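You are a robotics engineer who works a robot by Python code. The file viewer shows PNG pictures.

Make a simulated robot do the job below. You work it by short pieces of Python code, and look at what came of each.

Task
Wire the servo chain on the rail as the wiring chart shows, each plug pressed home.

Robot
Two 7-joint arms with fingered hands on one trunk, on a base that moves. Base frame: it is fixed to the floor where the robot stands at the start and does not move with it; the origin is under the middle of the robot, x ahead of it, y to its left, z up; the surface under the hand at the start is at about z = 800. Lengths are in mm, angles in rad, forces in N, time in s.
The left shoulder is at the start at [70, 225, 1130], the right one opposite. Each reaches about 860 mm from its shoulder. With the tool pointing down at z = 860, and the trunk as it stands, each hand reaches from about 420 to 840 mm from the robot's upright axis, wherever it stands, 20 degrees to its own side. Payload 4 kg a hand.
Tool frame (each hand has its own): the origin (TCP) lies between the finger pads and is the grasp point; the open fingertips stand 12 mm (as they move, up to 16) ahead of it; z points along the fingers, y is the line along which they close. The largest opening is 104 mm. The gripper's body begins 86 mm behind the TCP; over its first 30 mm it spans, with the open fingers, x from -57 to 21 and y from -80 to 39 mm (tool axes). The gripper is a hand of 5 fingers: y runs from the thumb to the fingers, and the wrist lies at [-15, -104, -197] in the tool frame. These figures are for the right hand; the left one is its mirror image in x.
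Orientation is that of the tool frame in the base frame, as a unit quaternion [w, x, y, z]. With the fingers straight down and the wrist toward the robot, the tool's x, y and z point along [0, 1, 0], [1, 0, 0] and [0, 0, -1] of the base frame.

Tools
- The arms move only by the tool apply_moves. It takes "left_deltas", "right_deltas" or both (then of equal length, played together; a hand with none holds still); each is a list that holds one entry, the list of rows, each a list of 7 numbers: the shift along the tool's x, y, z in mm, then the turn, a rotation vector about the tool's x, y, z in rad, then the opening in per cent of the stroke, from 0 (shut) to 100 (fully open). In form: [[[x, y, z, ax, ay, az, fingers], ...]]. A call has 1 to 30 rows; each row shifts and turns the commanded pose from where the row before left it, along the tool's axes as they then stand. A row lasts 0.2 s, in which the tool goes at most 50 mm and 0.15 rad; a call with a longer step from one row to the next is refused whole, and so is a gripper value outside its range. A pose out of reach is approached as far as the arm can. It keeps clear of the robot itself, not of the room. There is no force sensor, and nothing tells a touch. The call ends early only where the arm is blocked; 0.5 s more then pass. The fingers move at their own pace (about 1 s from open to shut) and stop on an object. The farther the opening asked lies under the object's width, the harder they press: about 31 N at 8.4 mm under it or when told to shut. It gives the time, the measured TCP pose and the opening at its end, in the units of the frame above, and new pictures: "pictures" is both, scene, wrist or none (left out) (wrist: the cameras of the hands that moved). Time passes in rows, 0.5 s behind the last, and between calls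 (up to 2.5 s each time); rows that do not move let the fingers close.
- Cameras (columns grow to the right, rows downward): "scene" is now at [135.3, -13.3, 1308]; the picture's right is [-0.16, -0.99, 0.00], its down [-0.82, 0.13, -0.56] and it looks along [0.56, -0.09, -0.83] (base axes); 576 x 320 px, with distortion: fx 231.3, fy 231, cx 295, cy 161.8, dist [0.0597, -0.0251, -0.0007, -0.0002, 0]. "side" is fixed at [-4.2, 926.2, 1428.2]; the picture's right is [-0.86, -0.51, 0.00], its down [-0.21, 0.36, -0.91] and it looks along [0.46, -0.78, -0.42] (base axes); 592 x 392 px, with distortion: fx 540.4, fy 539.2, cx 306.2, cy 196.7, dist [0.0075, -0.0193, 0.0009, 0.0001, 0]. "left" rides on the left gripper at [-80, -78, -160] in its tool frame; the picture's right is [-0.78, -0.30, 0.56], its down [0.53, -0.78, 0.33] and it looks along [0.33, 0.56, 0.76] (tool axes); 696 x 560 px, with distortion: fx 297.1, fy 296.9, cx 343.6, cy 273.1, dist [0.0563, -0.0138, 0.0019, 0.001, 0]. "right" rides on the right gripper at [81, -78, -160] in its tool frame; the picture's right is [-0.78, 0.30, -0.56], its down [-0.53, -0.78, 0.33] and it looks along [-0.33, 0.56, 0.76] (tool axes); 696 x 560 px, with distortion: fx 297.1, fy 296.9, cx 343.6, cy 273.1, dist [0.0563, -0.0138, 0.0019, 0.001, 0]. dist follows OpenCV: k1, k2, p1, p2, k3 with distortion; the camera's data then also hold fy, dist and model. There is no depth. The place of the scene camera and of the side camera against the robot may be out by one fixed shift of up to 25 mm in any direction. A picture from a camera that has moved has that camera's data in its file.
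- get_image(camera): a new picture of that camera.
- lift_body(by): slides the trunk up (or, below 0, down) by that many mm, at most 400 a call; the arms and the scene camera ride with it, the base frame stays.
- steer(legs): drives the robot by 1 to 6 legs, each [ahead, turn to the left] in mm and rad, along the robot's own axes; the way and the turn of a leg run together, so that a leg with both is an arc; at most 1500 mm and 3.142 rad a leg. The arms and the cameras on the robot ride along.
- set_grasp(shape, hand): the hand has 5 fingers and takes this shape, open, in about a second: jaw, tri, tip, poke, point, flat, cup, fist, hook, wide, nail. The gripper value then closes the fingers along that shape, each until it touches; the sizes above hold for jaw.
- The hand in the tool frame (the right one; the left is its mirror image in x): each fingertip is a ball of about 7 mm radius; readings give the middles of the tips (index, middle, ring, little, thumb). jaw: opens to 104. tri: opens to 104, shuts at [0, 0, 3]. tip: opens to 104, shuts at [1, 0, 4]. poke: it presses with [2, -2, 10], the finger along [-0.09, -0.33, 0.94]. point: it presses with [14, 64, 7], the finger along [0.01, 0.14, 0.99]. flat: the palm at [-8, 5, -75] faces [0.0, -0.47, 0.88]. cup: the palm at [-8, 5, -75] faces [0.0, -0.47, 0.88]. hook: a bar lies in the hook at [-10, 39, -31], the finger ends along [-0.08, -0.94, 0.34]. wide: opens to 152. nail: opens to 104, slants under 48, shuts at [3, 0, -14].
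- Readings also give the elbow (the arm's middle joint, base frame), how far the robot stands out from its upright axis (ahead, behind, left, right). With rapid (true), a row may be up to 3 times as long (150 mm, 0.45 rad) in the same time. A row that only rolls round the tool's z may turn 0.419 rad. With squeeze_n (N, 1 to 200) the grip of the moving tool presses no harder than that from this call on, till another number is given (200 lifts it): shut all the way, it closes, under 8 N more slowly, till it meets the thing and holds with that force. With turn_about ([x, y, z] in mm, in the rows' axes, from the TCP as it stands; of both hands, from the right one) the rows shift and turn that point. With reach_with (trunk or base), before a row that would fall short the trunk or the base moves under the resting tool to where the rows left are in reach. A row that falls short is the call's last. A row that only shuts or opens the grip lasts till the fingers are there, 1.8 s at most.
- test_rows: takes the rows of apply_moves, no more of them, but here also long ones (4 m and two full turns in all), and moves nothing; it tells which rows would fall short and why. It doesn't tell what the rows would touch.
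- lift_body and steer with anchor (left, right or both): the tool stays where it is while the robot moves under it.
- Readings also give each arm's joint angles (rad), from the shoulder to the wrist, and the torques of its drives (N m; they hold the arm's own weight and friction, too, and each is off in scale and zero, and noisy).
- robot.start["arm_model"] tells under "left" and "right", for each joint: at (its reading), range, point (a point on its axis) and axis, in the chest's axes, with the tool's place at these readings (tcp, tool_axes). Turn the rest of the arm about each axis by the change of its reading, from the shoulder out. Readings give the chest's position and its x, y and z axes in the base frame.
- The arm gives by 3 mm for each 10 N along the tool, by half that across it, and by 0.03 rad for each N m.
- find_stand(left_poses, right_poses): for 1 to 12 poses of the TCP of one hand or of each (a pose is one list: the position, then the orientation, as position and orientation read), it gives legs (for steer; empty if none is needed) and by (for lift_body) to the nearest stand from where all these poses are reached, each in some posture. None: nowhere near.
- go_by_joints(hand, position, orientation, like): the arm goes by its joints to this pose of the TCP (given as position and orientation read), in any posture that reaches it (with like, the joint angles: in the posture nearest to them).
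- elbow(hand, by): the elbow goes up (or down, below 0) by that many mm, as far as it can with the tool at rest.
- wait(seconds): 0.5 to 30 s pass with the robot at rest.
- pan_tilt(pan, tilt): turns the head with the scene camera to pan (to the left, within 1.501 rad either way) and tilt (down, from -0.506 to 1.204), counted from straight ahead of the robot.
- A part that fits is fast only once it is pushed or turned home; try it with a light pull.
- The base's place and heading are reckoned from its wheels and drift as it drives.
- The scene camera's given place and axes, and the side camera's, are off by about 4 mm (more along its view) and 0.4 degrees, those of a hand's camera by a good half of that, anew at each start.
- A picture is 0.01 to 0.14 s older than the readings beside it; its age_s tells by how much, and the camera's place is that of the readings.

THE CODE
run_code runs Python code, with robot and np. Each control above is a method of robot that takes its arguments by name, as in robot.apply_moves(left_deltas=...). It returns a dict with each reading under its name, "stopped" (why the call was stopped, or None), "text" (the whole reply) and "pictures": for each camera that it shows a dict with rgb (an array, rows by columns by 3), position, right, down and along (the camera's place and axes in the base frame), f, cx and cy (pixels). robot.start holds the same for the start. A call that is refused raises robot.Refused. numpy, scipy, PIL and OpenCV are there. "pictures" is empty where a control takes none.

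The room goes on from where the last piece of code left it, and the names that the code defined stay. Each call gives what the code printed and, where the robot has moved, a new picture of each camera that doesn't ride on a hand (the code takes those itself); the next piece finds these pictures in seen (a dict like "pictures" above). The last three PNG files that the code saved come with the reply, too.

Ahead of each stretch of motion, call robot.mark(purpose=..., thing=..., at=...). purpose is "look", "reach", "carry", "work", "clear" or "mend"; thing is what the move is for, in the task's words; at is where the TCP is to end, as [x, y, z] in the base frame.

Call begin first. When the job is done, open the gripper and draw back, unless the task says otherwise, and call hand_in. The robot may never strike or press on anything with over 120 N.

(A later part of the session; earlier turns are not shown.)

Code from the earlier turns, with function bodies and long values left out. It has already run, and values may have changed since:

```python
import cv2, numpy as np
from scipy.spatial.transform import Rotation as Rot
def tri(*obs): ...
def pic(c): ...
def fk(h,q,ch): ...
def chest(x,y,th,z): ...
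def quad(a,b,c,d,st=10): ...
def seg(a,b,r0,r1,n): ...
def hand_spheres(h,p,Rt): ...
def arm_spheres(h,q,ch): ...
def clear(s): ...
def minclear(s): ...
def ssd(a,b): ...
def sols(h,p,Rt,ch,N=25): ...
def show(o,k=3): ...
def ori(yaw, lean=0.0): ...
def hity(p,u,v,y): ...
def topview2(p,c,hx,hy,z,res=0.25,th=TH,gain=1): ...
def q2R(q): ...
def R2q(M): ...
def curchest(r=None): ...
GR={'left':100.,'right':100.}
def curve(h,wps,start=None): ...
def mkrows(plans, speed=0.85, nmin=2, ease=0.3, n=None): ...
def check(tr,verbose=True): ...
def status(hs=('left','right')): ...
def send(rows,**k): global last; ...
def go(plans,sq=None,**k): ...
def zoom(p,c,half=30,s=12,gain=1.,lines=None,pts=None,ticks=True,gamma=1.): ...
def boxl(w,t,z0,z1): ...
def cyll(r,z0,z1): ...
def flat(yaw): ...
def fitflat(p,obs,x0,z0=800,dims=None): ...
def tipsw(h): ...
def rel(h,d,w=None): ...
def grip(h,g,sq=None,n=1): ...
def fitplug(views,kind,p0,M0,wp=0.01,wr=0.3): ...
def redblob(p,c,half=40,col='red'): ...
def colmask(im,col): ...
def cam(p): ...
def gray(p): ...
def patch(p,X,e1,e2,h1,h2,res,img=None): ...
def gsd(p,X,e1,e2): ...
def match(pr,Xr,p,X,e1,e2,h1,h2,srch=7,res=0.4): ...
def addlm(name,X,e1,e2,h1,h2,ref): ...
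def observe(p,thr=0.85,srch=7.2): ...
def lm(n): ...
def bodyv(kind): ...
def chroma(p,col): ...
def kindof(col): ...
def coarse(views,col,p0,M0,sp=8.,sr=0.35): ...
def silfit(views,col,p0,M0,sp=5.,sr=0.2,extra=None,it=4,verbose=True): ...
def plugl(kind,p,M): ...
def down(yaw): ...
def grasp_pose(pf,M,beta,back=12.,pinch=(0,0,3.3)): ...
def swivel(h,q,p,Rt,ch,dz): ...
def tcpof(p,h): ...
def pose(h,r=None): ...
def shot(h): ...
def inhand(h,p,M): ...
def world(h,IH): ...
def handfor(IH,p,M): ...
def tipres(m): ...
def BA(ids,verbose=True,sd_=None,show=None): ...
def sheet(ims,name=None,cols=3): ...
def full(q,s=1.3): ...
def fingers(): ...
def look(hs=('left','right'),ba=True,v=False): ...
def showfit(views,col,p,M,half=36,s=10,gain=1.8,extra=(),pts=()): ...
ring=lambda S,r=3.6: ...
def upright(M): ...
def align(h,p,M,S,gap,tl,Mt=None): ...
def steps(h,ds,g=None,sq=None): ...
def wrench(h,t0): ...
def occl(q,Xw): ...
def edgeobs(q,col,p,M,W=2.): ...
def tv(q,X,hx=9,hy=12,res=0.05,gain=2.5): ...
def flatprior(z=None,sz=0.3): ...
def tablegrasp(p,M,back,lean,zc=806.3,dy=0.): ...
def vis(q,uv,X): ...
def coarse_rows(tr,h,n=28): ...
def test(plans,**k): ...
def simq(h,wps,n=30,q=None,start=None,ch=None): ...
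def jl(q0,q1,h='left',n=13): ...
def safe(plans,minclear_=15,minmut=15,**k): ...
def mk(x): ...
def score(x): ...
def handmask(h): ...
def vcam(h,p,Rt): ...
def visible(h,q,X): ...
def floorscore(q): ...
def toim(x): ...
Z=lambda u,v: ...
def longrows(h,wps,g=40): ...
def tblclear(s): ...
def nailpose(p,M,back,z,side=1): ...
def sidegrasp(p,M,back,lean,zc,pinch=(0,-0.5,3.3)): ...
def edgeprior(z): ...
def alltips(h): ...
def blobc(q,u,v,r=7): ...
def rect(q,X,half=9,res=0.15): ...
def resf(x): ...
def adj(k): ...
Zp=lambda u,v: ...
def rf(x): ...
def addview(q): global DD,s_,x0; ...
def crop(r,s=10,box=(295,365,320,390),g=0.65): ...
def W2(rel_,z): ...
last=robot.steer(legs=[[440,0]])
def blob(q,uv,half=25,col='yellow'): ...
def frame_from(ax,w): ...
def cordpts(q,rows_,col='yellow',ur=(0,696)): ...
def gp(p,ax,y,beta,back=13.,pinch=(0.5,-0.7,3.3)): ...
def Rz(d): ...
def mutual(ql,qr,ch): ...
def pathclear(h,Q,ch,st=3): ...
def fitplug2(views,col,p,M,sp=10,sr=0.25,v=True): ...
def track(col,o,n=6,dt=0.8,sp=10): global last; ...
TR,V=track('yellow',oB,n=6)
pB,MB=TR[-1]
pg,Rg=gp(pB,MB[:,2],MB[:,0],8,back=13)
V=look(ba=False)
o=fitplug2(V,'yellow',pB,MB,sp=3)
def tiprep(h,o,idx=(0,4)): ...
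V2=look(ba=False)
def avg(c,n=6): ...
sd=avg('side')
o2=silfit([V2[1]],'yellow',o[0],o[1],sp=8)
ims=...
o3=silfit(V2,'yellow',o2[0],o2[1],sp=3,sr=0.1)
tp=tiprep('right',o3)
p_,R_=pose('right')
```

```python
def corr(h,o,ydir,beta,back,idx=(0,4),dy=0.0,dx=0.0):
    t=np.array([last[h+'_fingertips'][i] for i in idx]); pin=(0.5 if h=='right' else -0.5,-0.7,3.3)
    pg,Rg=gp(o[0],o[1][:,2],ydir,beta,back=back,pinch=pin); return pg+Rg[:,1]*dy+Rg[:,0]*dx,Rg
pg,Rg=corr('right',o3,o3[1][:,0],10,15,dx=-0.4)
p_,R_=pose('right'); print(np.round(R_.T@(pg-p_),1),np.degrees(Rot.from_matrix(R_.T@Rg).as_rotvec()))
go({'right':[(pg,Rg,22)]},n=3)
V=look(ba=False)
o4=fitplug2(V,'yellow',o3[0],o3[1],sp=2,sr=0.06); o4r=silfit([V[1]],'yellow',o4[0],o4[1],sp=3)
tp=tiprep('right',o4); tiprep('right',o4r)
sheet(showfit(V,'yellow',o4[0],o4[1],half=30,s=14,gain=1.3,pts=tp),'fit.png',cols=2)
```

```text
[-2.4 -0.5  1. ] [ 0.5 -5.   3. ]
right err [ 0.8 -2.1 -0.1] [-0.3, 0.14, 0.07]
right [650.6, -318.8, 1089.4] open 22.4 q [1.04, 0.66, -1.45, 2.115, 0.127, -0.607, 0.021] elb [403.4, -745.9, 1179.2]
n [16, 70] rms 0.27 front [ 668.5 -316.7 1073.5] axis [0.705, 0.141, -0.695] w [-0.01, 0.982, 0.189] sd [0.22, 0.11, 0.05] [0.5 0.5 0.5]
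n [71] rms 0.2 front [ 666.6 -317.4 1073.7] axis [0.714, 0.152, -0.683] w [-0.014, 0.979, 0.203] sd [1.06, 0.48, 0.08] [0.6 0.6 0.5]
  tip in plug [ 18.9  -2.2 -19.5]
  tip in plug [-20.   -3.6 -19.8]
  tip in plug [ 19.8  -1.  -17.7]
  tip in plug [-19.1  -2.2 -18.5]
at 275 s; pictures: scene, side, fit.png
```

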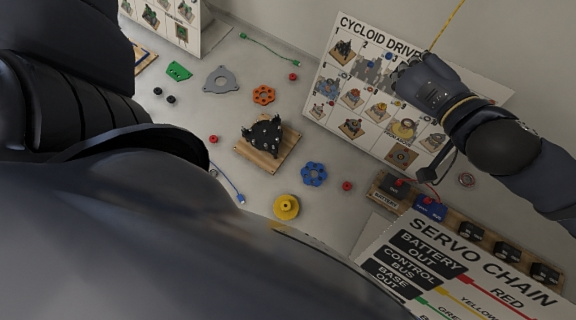

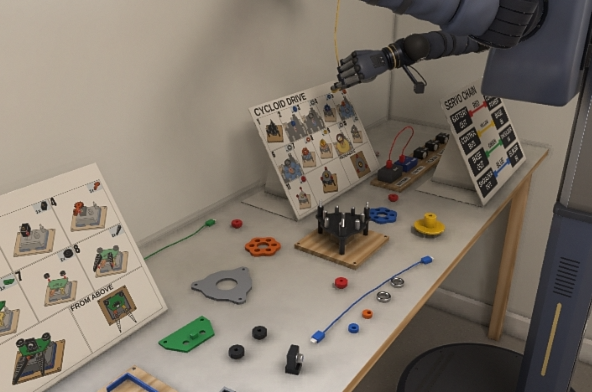

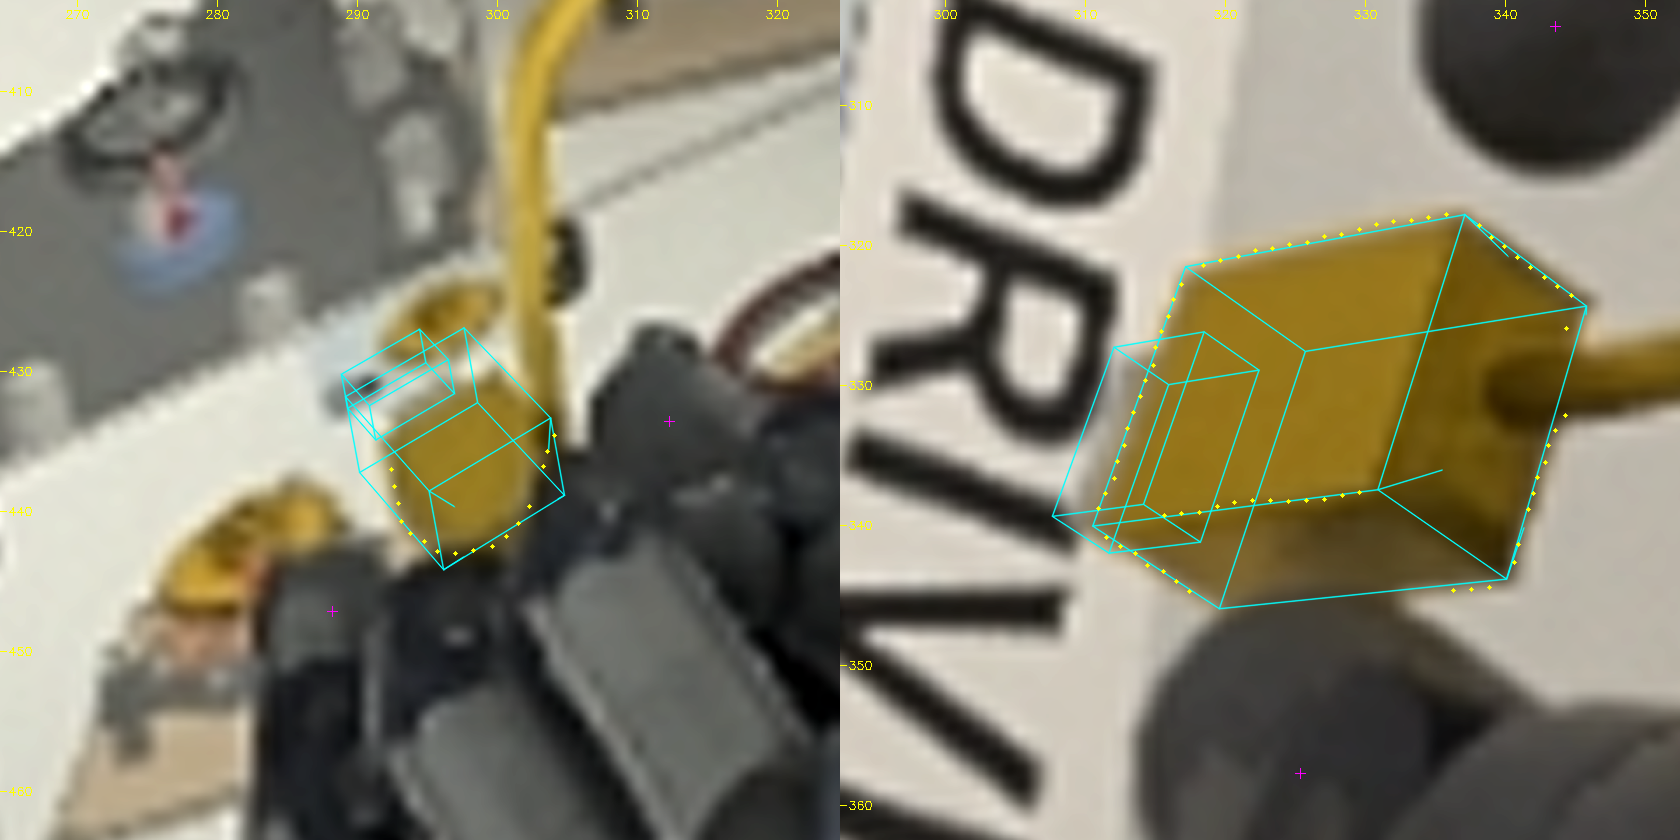

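```python
def lookavg(hs=('left','right'),n=5,ba=False):
    V=look(hs,ba=ba)
    for q,h in zip(V,hs):
        q['rgb']=np.mean([q['rgb']]+[pic(h)['rgb'] for i in range(n-1)],0).round().astype(np.uint8)
    return V
V=lookavg()
o5=silfit([V[1]],'yellow',o4r[0],o4r[1],sp=4)
rr=o5[0]-V[1]['position']; rr/=np.linalg.norm(rr)
ims=[zoom(V[0],o5[0],half=16,s=17,gain=1.2,lines=plugl('jst',o5[0]+rr*dd,o5[1])) for dd in (0,-2,-4)]+[zoom(V[0],o5[0],half=16,s=17,gain=1.2)]
sheet(ims,'fit.png',cols=2)
for dd in (0,-2,-4): print(dd); tiprep('right',(o5[0]+rr*dd,o5[1]))
print(clear(arm_spheres('right',np.array(last['right_joint angles']),curchest())))
```

```text
n [70] rms 0.19 front [ 666.1 -317.7 1073.8] axis [0.718, 0.153, -0.679] w [-0.016, 0.979, 0.204] sd [1.08, 0.49, 0.08] [0.6 0.6 0.5]
0
  tip in plug [ 20.   -0.6 -17.2]
  tip in plug [-18.9  -1.8 -18.1]
-2
  tip in plug [ 20.8   0.5 -15.7]
  tip in plug [-18.1  -0.7 -16.5]
-4
  tip in plug [ 21.5   1.5 -14.1]
  tip in plug [-17.4   0.4 -15. ]
{'chart': 43.797766590445775, 'cyc': 84.86417222205364, 'grip': 644.600419195765, 'wallR': 209.94003470370126, 'wallB': 176.81297351566005, 'drive': 282.5173563250907}
at 275 s; pictures: fit.png
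```

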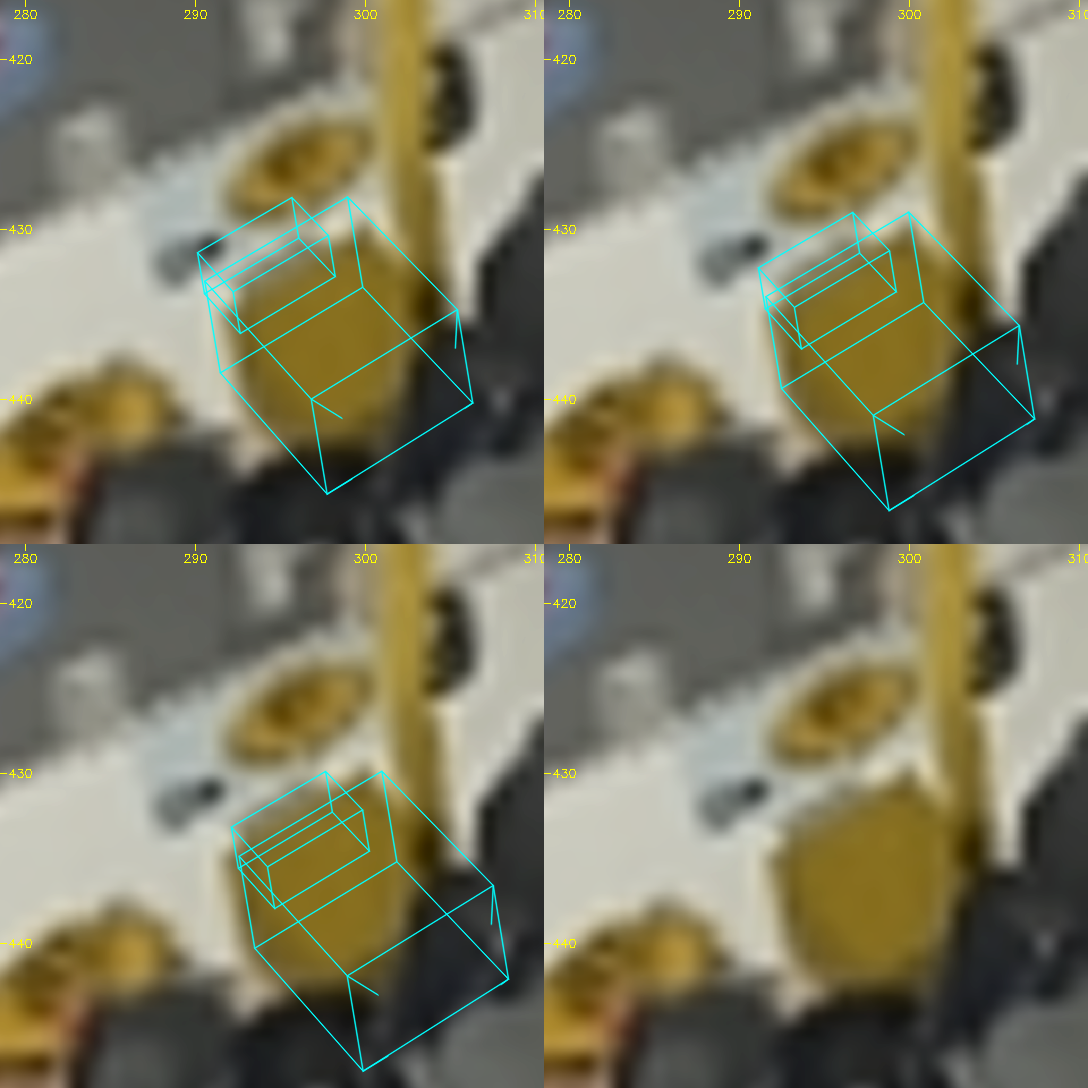

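```python
grip('right',0,7)
V=lookavg()
pp=o5[0]-rr*3
o6=fitplug2([V[1]],'yellow',pp,o5[1],sp=2,sr=0.15)
tp=tiprep('right',o6)
sheet(showfit(V,'yellow',o6[0],o6[1],half=30,s=14,gain=1.3,pts=tp),'fit.png',cols=2)
p_,R_=pose('right'); print(np.round(R_.T@(o6[0]-p_),1)); print(np.round(R_.T@o6[1]*100))
```

```text
right opening 7.9 [1.0, 11.2, 4.1] [0.0, -12.6, 2.9] [650.5, -318.8, 1089.0]
n [37] rms 0.13 front [ 665.8 -316.9 1074. ] axis [0.721, 0.126, -0.681] w [-0.021, 0.987, 0.161] sd [1.72, 0.81, 0.11] [0.9 0.9 1.7]
  tip in plug [ 10.8  -1.3 -16.9]
  tip in plug [-13.1  -1.8 -17.4]
[ 2.2 -0.1 20.7]
[[  6. -98.  18.]
 [100.   5.  -4.]
 [  3.  18.  98.]]
at 277 s; pictures: scene, side, fit.png
```

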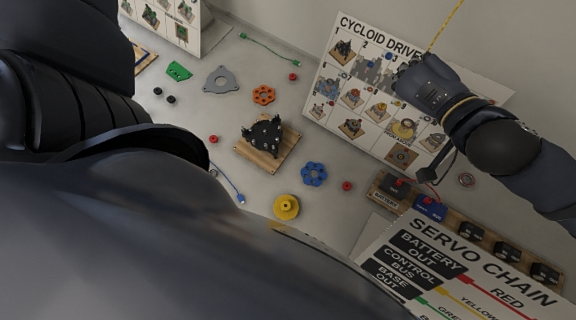

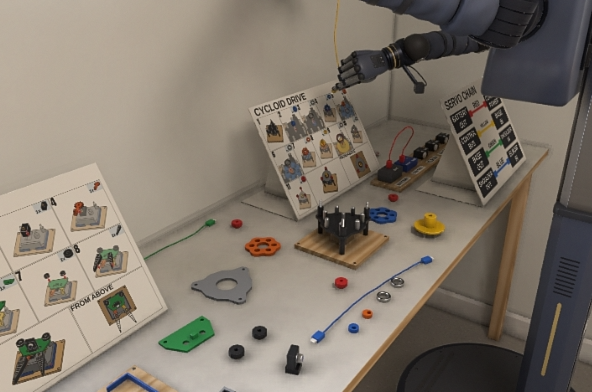

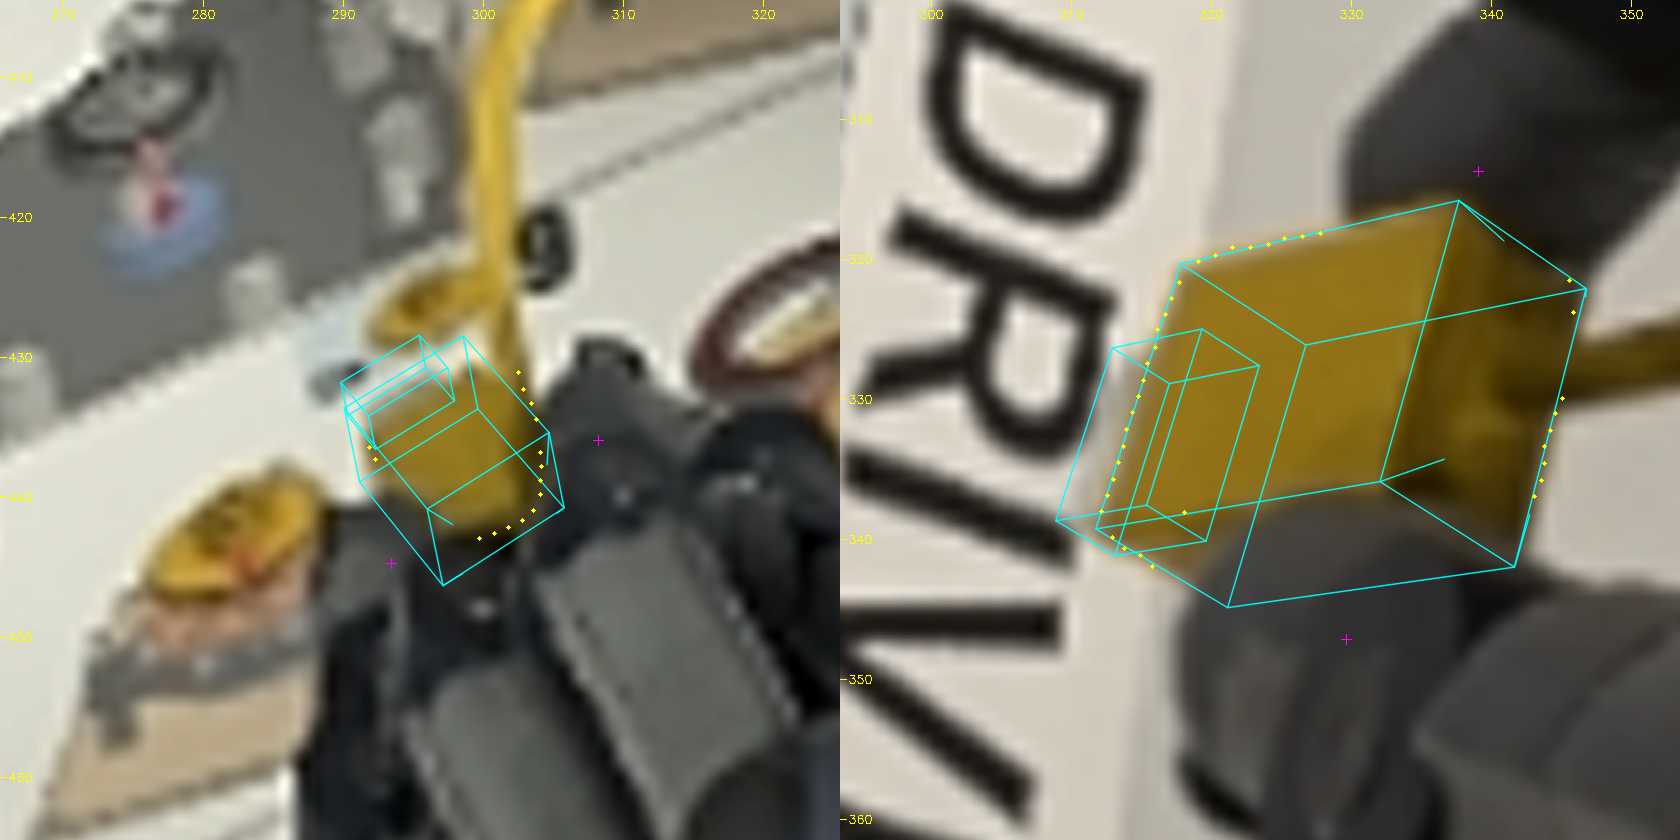

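```python
p_,R_=pose('right')
IHR=(np.array([1.9,-1.3,18.6]),R_.T@o6[1])
rows,tr=mkrows({'right':[(np.array([500.,-320,1210]),ori(90,10))],'left':[(np.array([660.,-170,1200]),ori(-45,25)),(np.array([490.,-290,955]),ori(-90,-10))]},n=24)
print(type(tr),tr.keys(),len(tr['left']),type(tr['left'][0]), [type(x) for x in tr['left'][0]])
def both(plans,n,verbose=True):
    ch=curchest(); out={}
    for h in plans: out[h]=simq(h,[w[:2] for w in plans[h]],n=n)
    Ql=out['left'][2] if 'left' in out else np.array([last['left_joint angles']]*n); Qr=out['right'][2] if 'right' in out else np.array([last['right_joint angles']]*n)
    m=min(len(Ql),len(Qr)); mu=[mutual(Ql[i],Qr[i],ch) for i in range(m)]
    dd=[np.linalg.norm(fk('left',Ql[i],ch)[0]-fk('right',Qr[i],ch)[0]) for i in range(m)]
    if verbose:
        for h in out: print(h,'err %.4f margin %.2f len %.1f maxstep %.2f'%(out[h][0],out[h][1],out[h][3],np.abs(np.diff(out[h][2],axis=0)).max()),pathclear(h,out[h][2],ch,2),np.round(out[h][2][-1],2),'j2max %.2f'%out[h][2][:,1].max())
        print('mutual',round(min(mu)),int(np.argmin(mu)),'dist',np.round(dd[::2]),round(dd[-1]))
    return out,mu,dd
plans={'right':[(np.array([570.,-340,1160]),ori(97,32)),(np.array([500.,-330,1210]),ori(90,10))],'left':[(np.array([660.,-150,1200]),ori(-45,25)),(np.array([490.,-290,955]),ori(-90,-10))]}
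_=both(plans,26)
```

```text
<class 'dict'> dict_keys(['right', 'left']) 2 <class 'numpy.ndarray'> [<class 'numpy.ndarray'>, <class 'numpy.ndarray'>, <class 'numpy.ndarray'>, <class 'numpy.ndarray'>, <class 'numpy.ndarray'>, <class 'numpy.ndarray'>, <class 'numpy.ndarray'>, <class 'numpy.ndarray'>, <class 'numpy.ndarray'>, <class 'numpy.ndarray'>, <class 'numpy.ndarray'>, <class 'numpy.ndarray'>, <class 'numpy.ndarray'>, <class 'numpy.ndarray'>, <class 'numpy.ndarray'>, <class 'numpy.ndarray'>, <class 'numpy.ndarray'>, <class 'numpy.ndarray'>, <class 'numpy.ndarray'>, <class 'numpy.ndarray'>, <class 'numpy.ndarray'>, <class 'numpy.ndarray'>, <class 'numpy.ndarray'>, <class 'numpy.ndarray'>, <class 'numpy.ndarray'>]
right err 0.0000 margin 0.26 len 5.9 maxstep 0.08 (43.58959375672205, 'chart') [ 1.8  0.6 -1.4  2.2  1.6 -1.   0. ] j2max 0.71
left err 0.0001 margin 0.28 len 12.3 maxstep 0.17 (97.35393170901855, 'cyc') [ 1.   0.8 -1.6  2.2  0.9 -0.8 -0.1] j2max 1.09
mutual 89 25 dist [322. 280. 248. 229. 220. 215. 209. 205. 202. 202. 206. 218. 242.] 258
at 277 s; pictures: none, as the robot has not moved
```

```python
print(np.round(_[2][:5]))
robot.mark(purpose='carry',thing='yellow cable (let the left plug hang for a proper grip)',at=[490.,-290.,955.])
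ok=safe(plans,n=26)
V=lookavg(n=2)
toim(np.hstack([V[0]['rgb'],V[1]['rgb']])).save('l.png')
print(last['left_fingertips'],last['right_fingertips'])
```

```text
[322. 301. 280. 262. 248.]
rows 26 ikerr 0.0001 mutual 89
  right clear (43, 'chart', 1) low 1067 q [1.76, 0.63, -1.44, 2.22, 1.65, -1.02, 0.02] elbow [ 438.4 -739.5 1372.5]
  left clear (95, 'cyc', 17) low 944 q [1.0, 0.83, -1.56, 2.23, 0.93, -0.82, -0.15] elbow [ 446.4  122.4 1189.3]
right err [-1.3  0.4 -0.6] [0.34, -0.27, 0.07]
left err [ 1.4 -0.5 -0.3] [-0.49, -0.15, 0.07]
right [497.8, -328.2, 1208.7] open 6.9 q [1.756, 0.627, -1.442, 2.231, 1.641, -1.018, 0.026] elb [438.7, -743.0, 1373.8]
left [492.0, -291.0, 954.5] open 3.8 q [0.979, 0.834, -1.545, 2.227, 0.932, -0.819, -0.173] elb [445.7, 121.5, 1189.0]
[[-8.9, 8.5, 4.5], [9.0, 10.2, 4.5], [24.7, -5.8, -60.7], [36.7, -7.3, -66.7], [-0.5, -11.7, 2.4]] [[1.5, 9.9, 5.1], [-9.1, -3.2, -57.8], [-24.7, -4.1, -65.8], [-36.8, -6.2, -71.0], [1.0, -13.1, 3.8]]
at 282 s; pictures: scene, side, l.png
```

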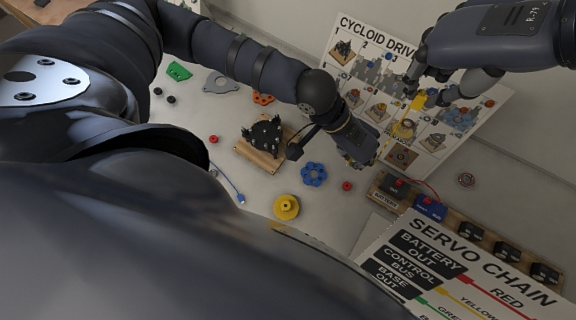

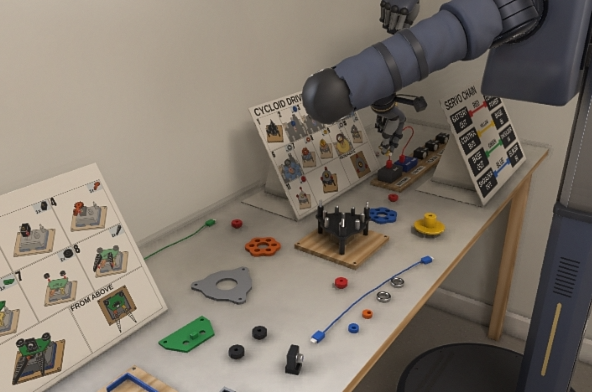

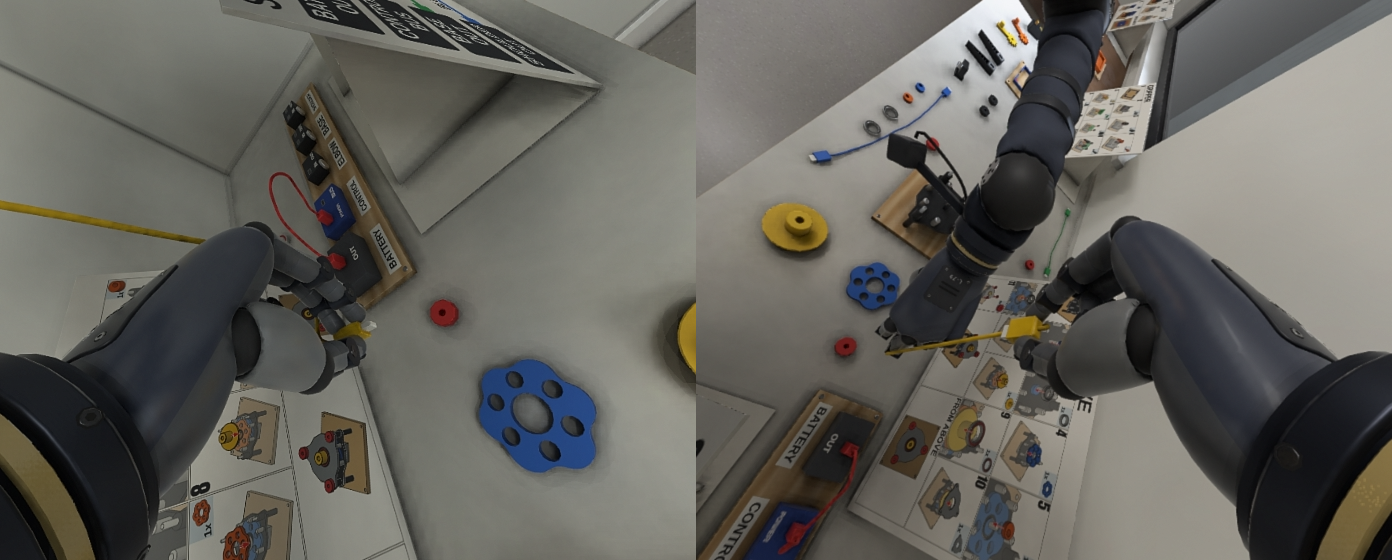

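```python
V=lookavg(); sd=avg('side'); sc=avg('scene')
pL,RL=pose('left'); pR,RR=pose('right')
sheet([zoom(V[1],pR+[0,0,-40],half=90,s=5,gain=1.5),zoom(V[1],pL+[20,-20,20],half=45,s=10,gain=1.5),zoom(sd,pL+[10,-10,40],half=45,s=10,gain=1.3),zoom(sc,(pL+pR)/2,half=60,s=7.5 if False else 7,gain=1.5)],'fit.png',cols=2)
```

```text
at 282 s; pictures: fit.png
```

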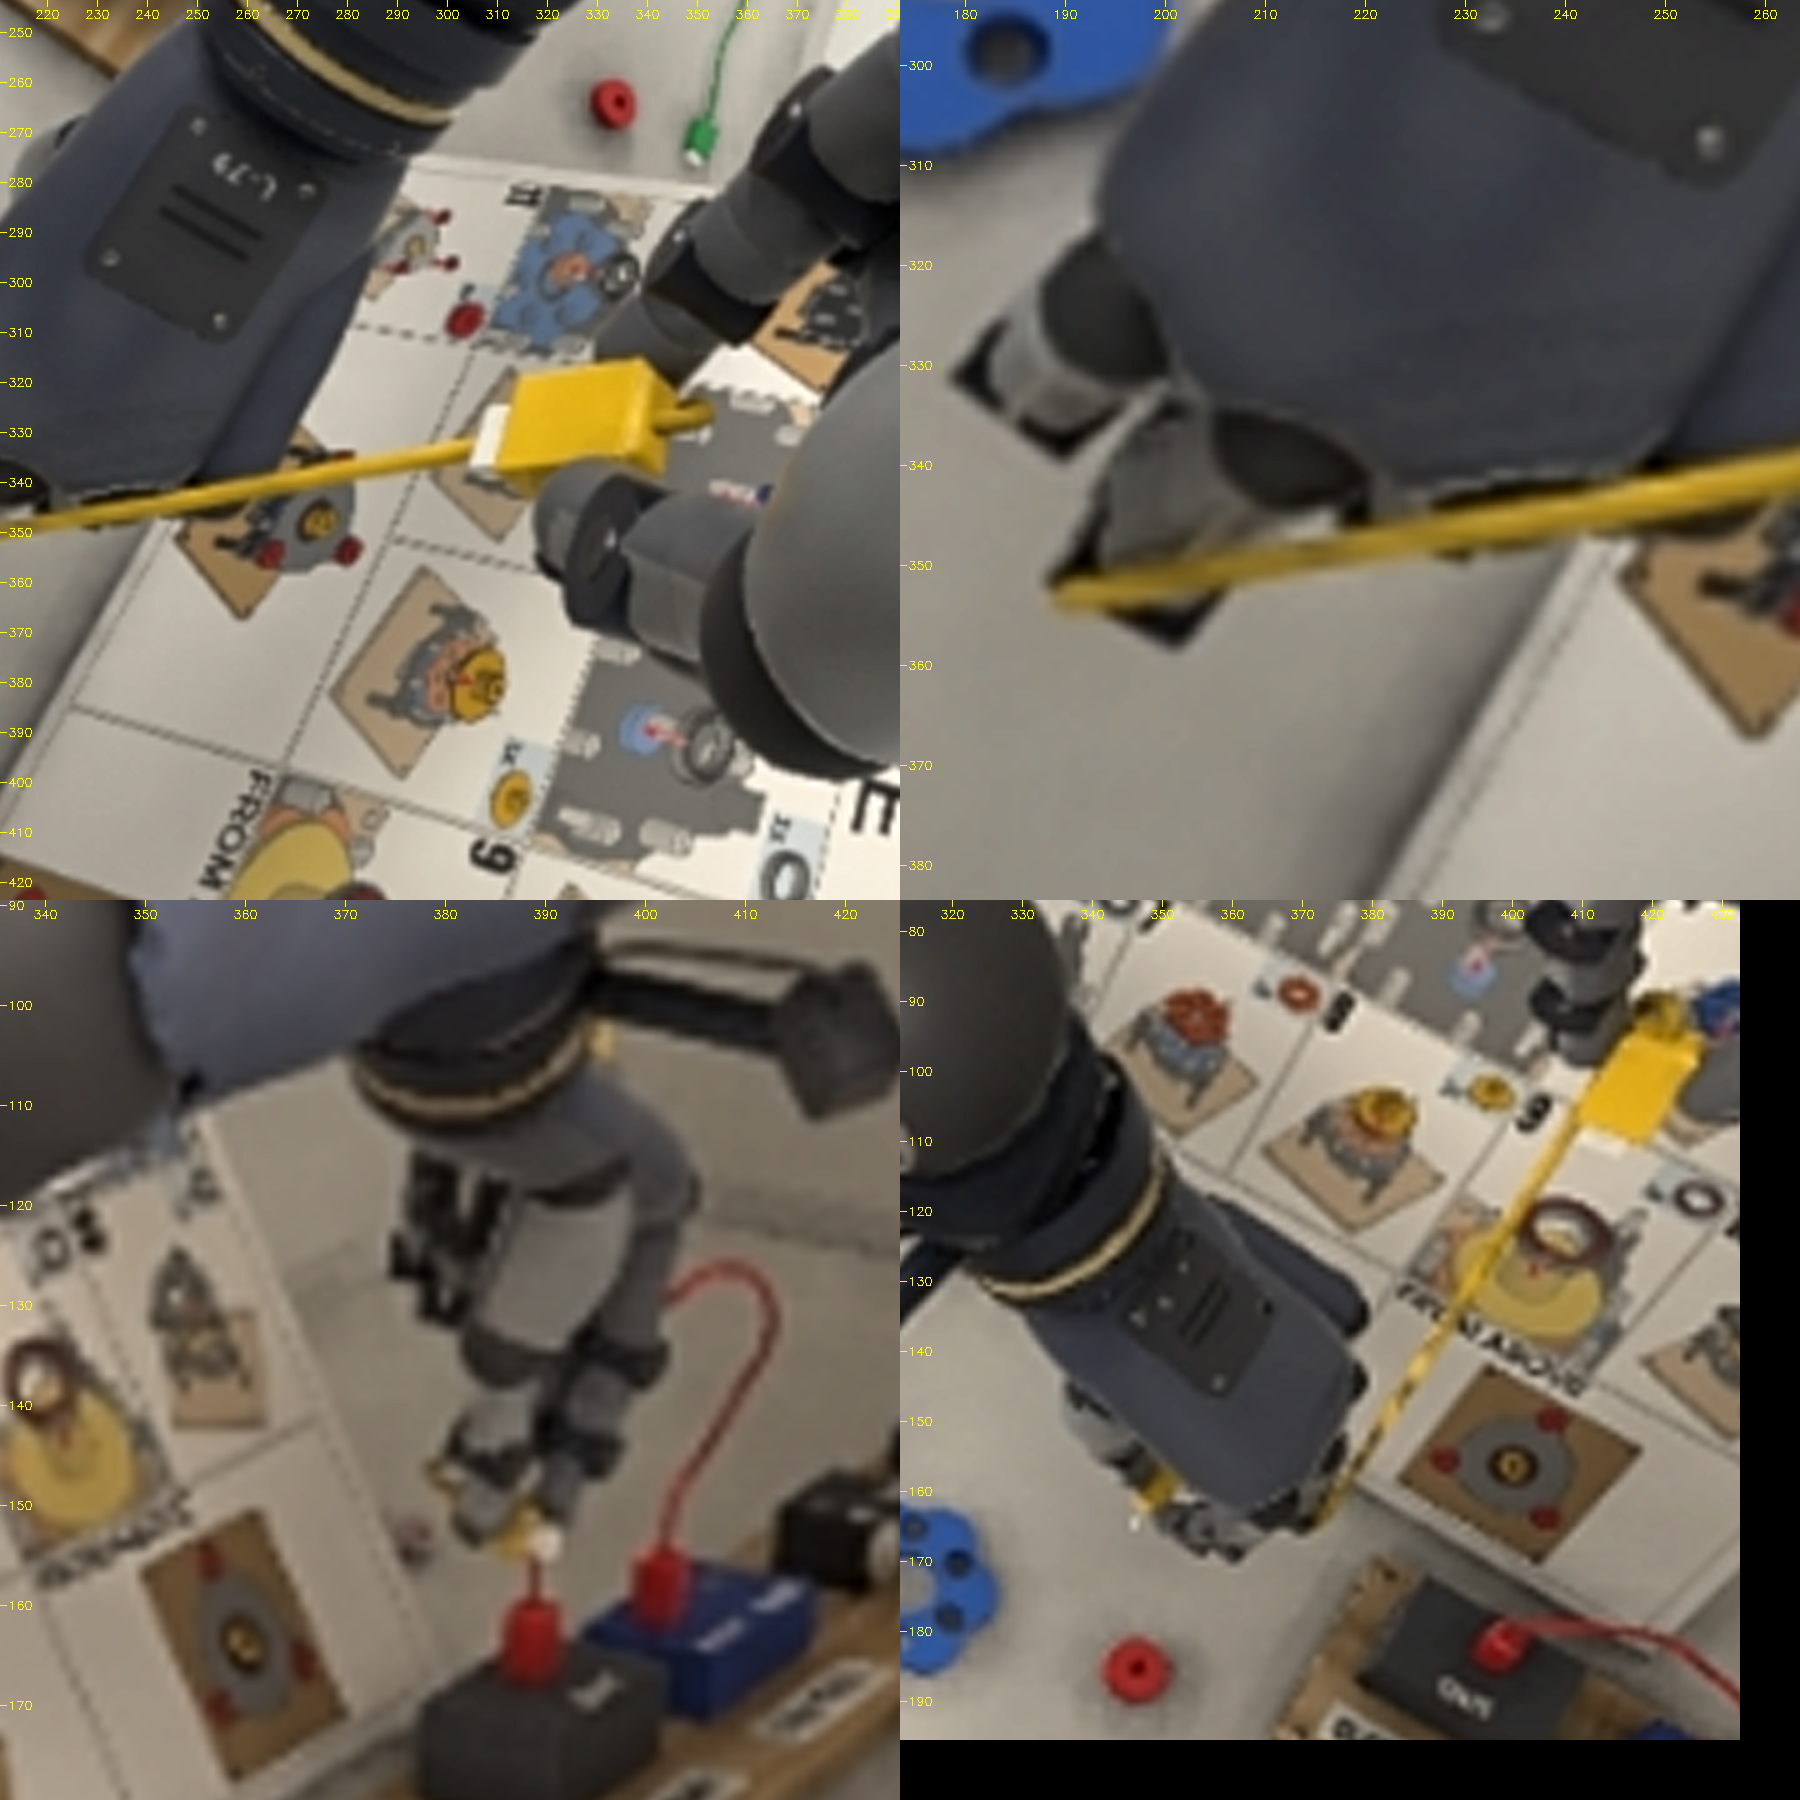

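```python
robot.mark(purpose='clear',thing='yellow cable (left plug let go, to hang)',at=[535.,-230.,968.])
grip('left',24)
safe({'left':[(pL+[-8,25,14],ori(-90,-6)),(np.array([535.,-230,968]),ori(-90,12))]},n=7)
last=robot.set_grasp(shape='tip',hand='left'); GR['left']=100
V=lookavg(n=1)
toim(np.hstack([V[0]['rgb'],V[1]['rgb']])).save('l.png')
```

```text
left opening 25.5 [-8.8, 19.1, 4.4] [-0.3, -20.9, 2.9] [491.7, -291.0, 953.9]
rows 7 ikerr 0.0001 mutual 89
  left clear (106, 'cyc', 7) low 942 q [1.12, 0.89, -1.51, 1.89, 1.78, -0.96, -0.69] elbow [ 450.4  135.  1222. ]
left err [ 1.3 -0.5  1.3] [0.27, -0.28, 0.41]
left [536.4, -231.0, 967.7] open 24.7 q [1.115, 0.89, -1.501, 1.89, 1.773, -0.967, -0.681] elb [452.2, 134.6, 1222.2]
at 287 s; pictures: scene, side, l.png
```

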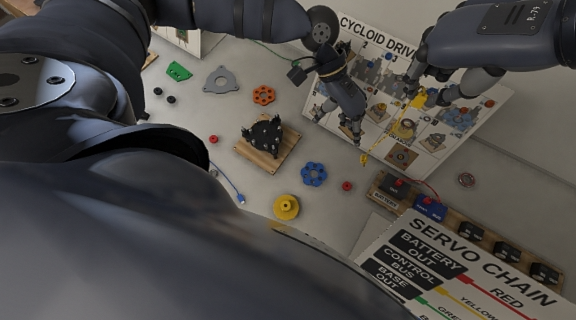

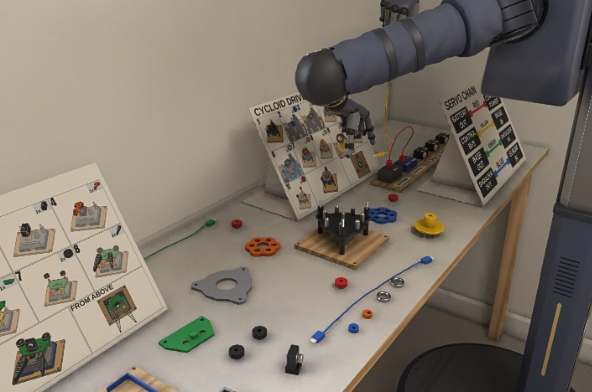

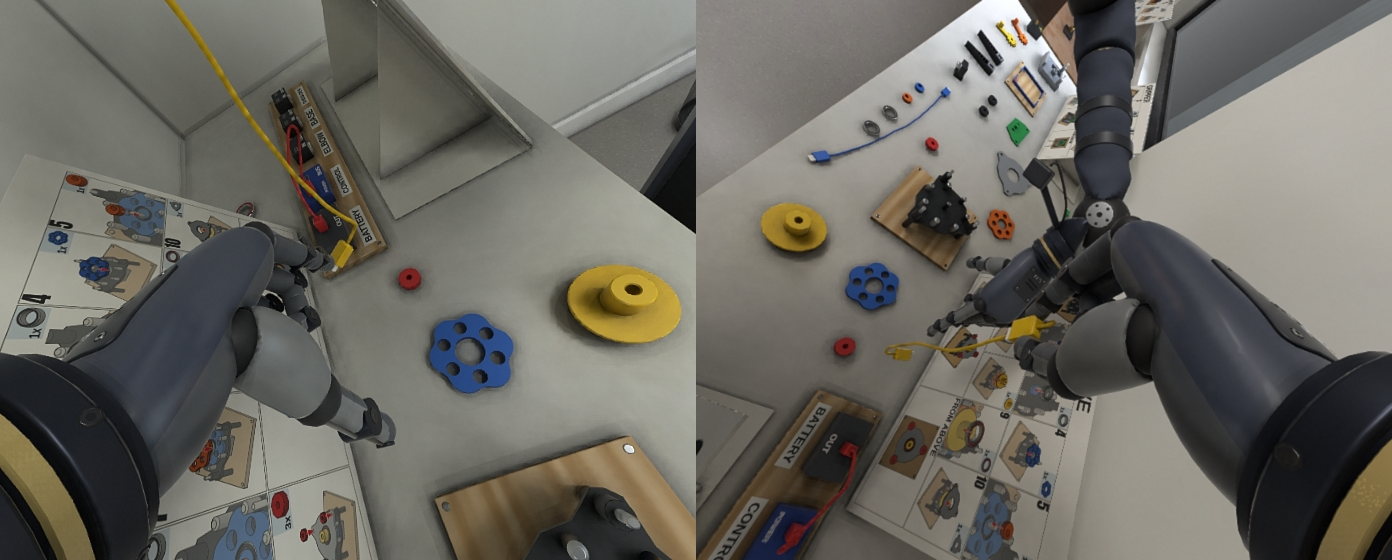

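```python
V=lookavg(); vl,vr=V
Xr,e1=tri((vl,347,243),(vr,197,354)); Xf,e2=tri((vl,337,264),(vr,214,354)); print(Xr,e1,Xf,e2)
best=[]
for roll in range(0,180,45):
    M0=frame_from(Xf-Xr,[0,0,1])@Rot.from_rotvec([0,0,np.radians(roll)]).as_matrix()
    print(roll,end=' '); o=fitplug2(V,'yellow',Xr+M0[:,2]*22,M0,sp=4); best.append(o)
sheet(sum([showfit(V,'yellow',o[0],o[1],half=28,s=8,gain=1.3) for o in best],[]),'fit.png',cols=4)
sheet([zoom(q,Xr+[0,0,20],half=55,s=8,gain=1.4) for q in V],'z.png',cols=2)
```

```text
[ 511.3 -325.7  927.3] [0.9 0.9] [ 531.5 -316.5  920.8] [1.1 1.1]
0 n [42, 33] rms 0.44 front [ 529.6 -321.4  917.1] axis [0.729, 0.003, -0.685] w [0.653, 0.295, 0.697] sd [0.15, 0.12, 0.22] [0.9 1.  0.8]
45 n [41, 30] rms 0.33 front [ 532.1 -316.8  922.8] axis [0.888, 0.413, -0.203] w [0.392, -0.448, 0.803] sd [0.13, 0.11, 0.19] [1.4 1.5 1.2]
90 n [54, 32] rms 0.24 front [ 531.1 -318.2  921.6] axis [0.882, 0.273, -0.383] w [0.218, -0.959, -0.181] sd [0.11, 0.1, 0.16] [0.8 0.9 0.7]
135 n [54, 32] rms 0.24 front [ 531.1 -318.3  921.6] axis [0.882, 0.271, -0.386] w [0.216, -0.96, -0.18] sd [0.11, 0.1, 0.16] [0.8 1.  0.7]
at 287 s; pictures: fit.png, z.png
```

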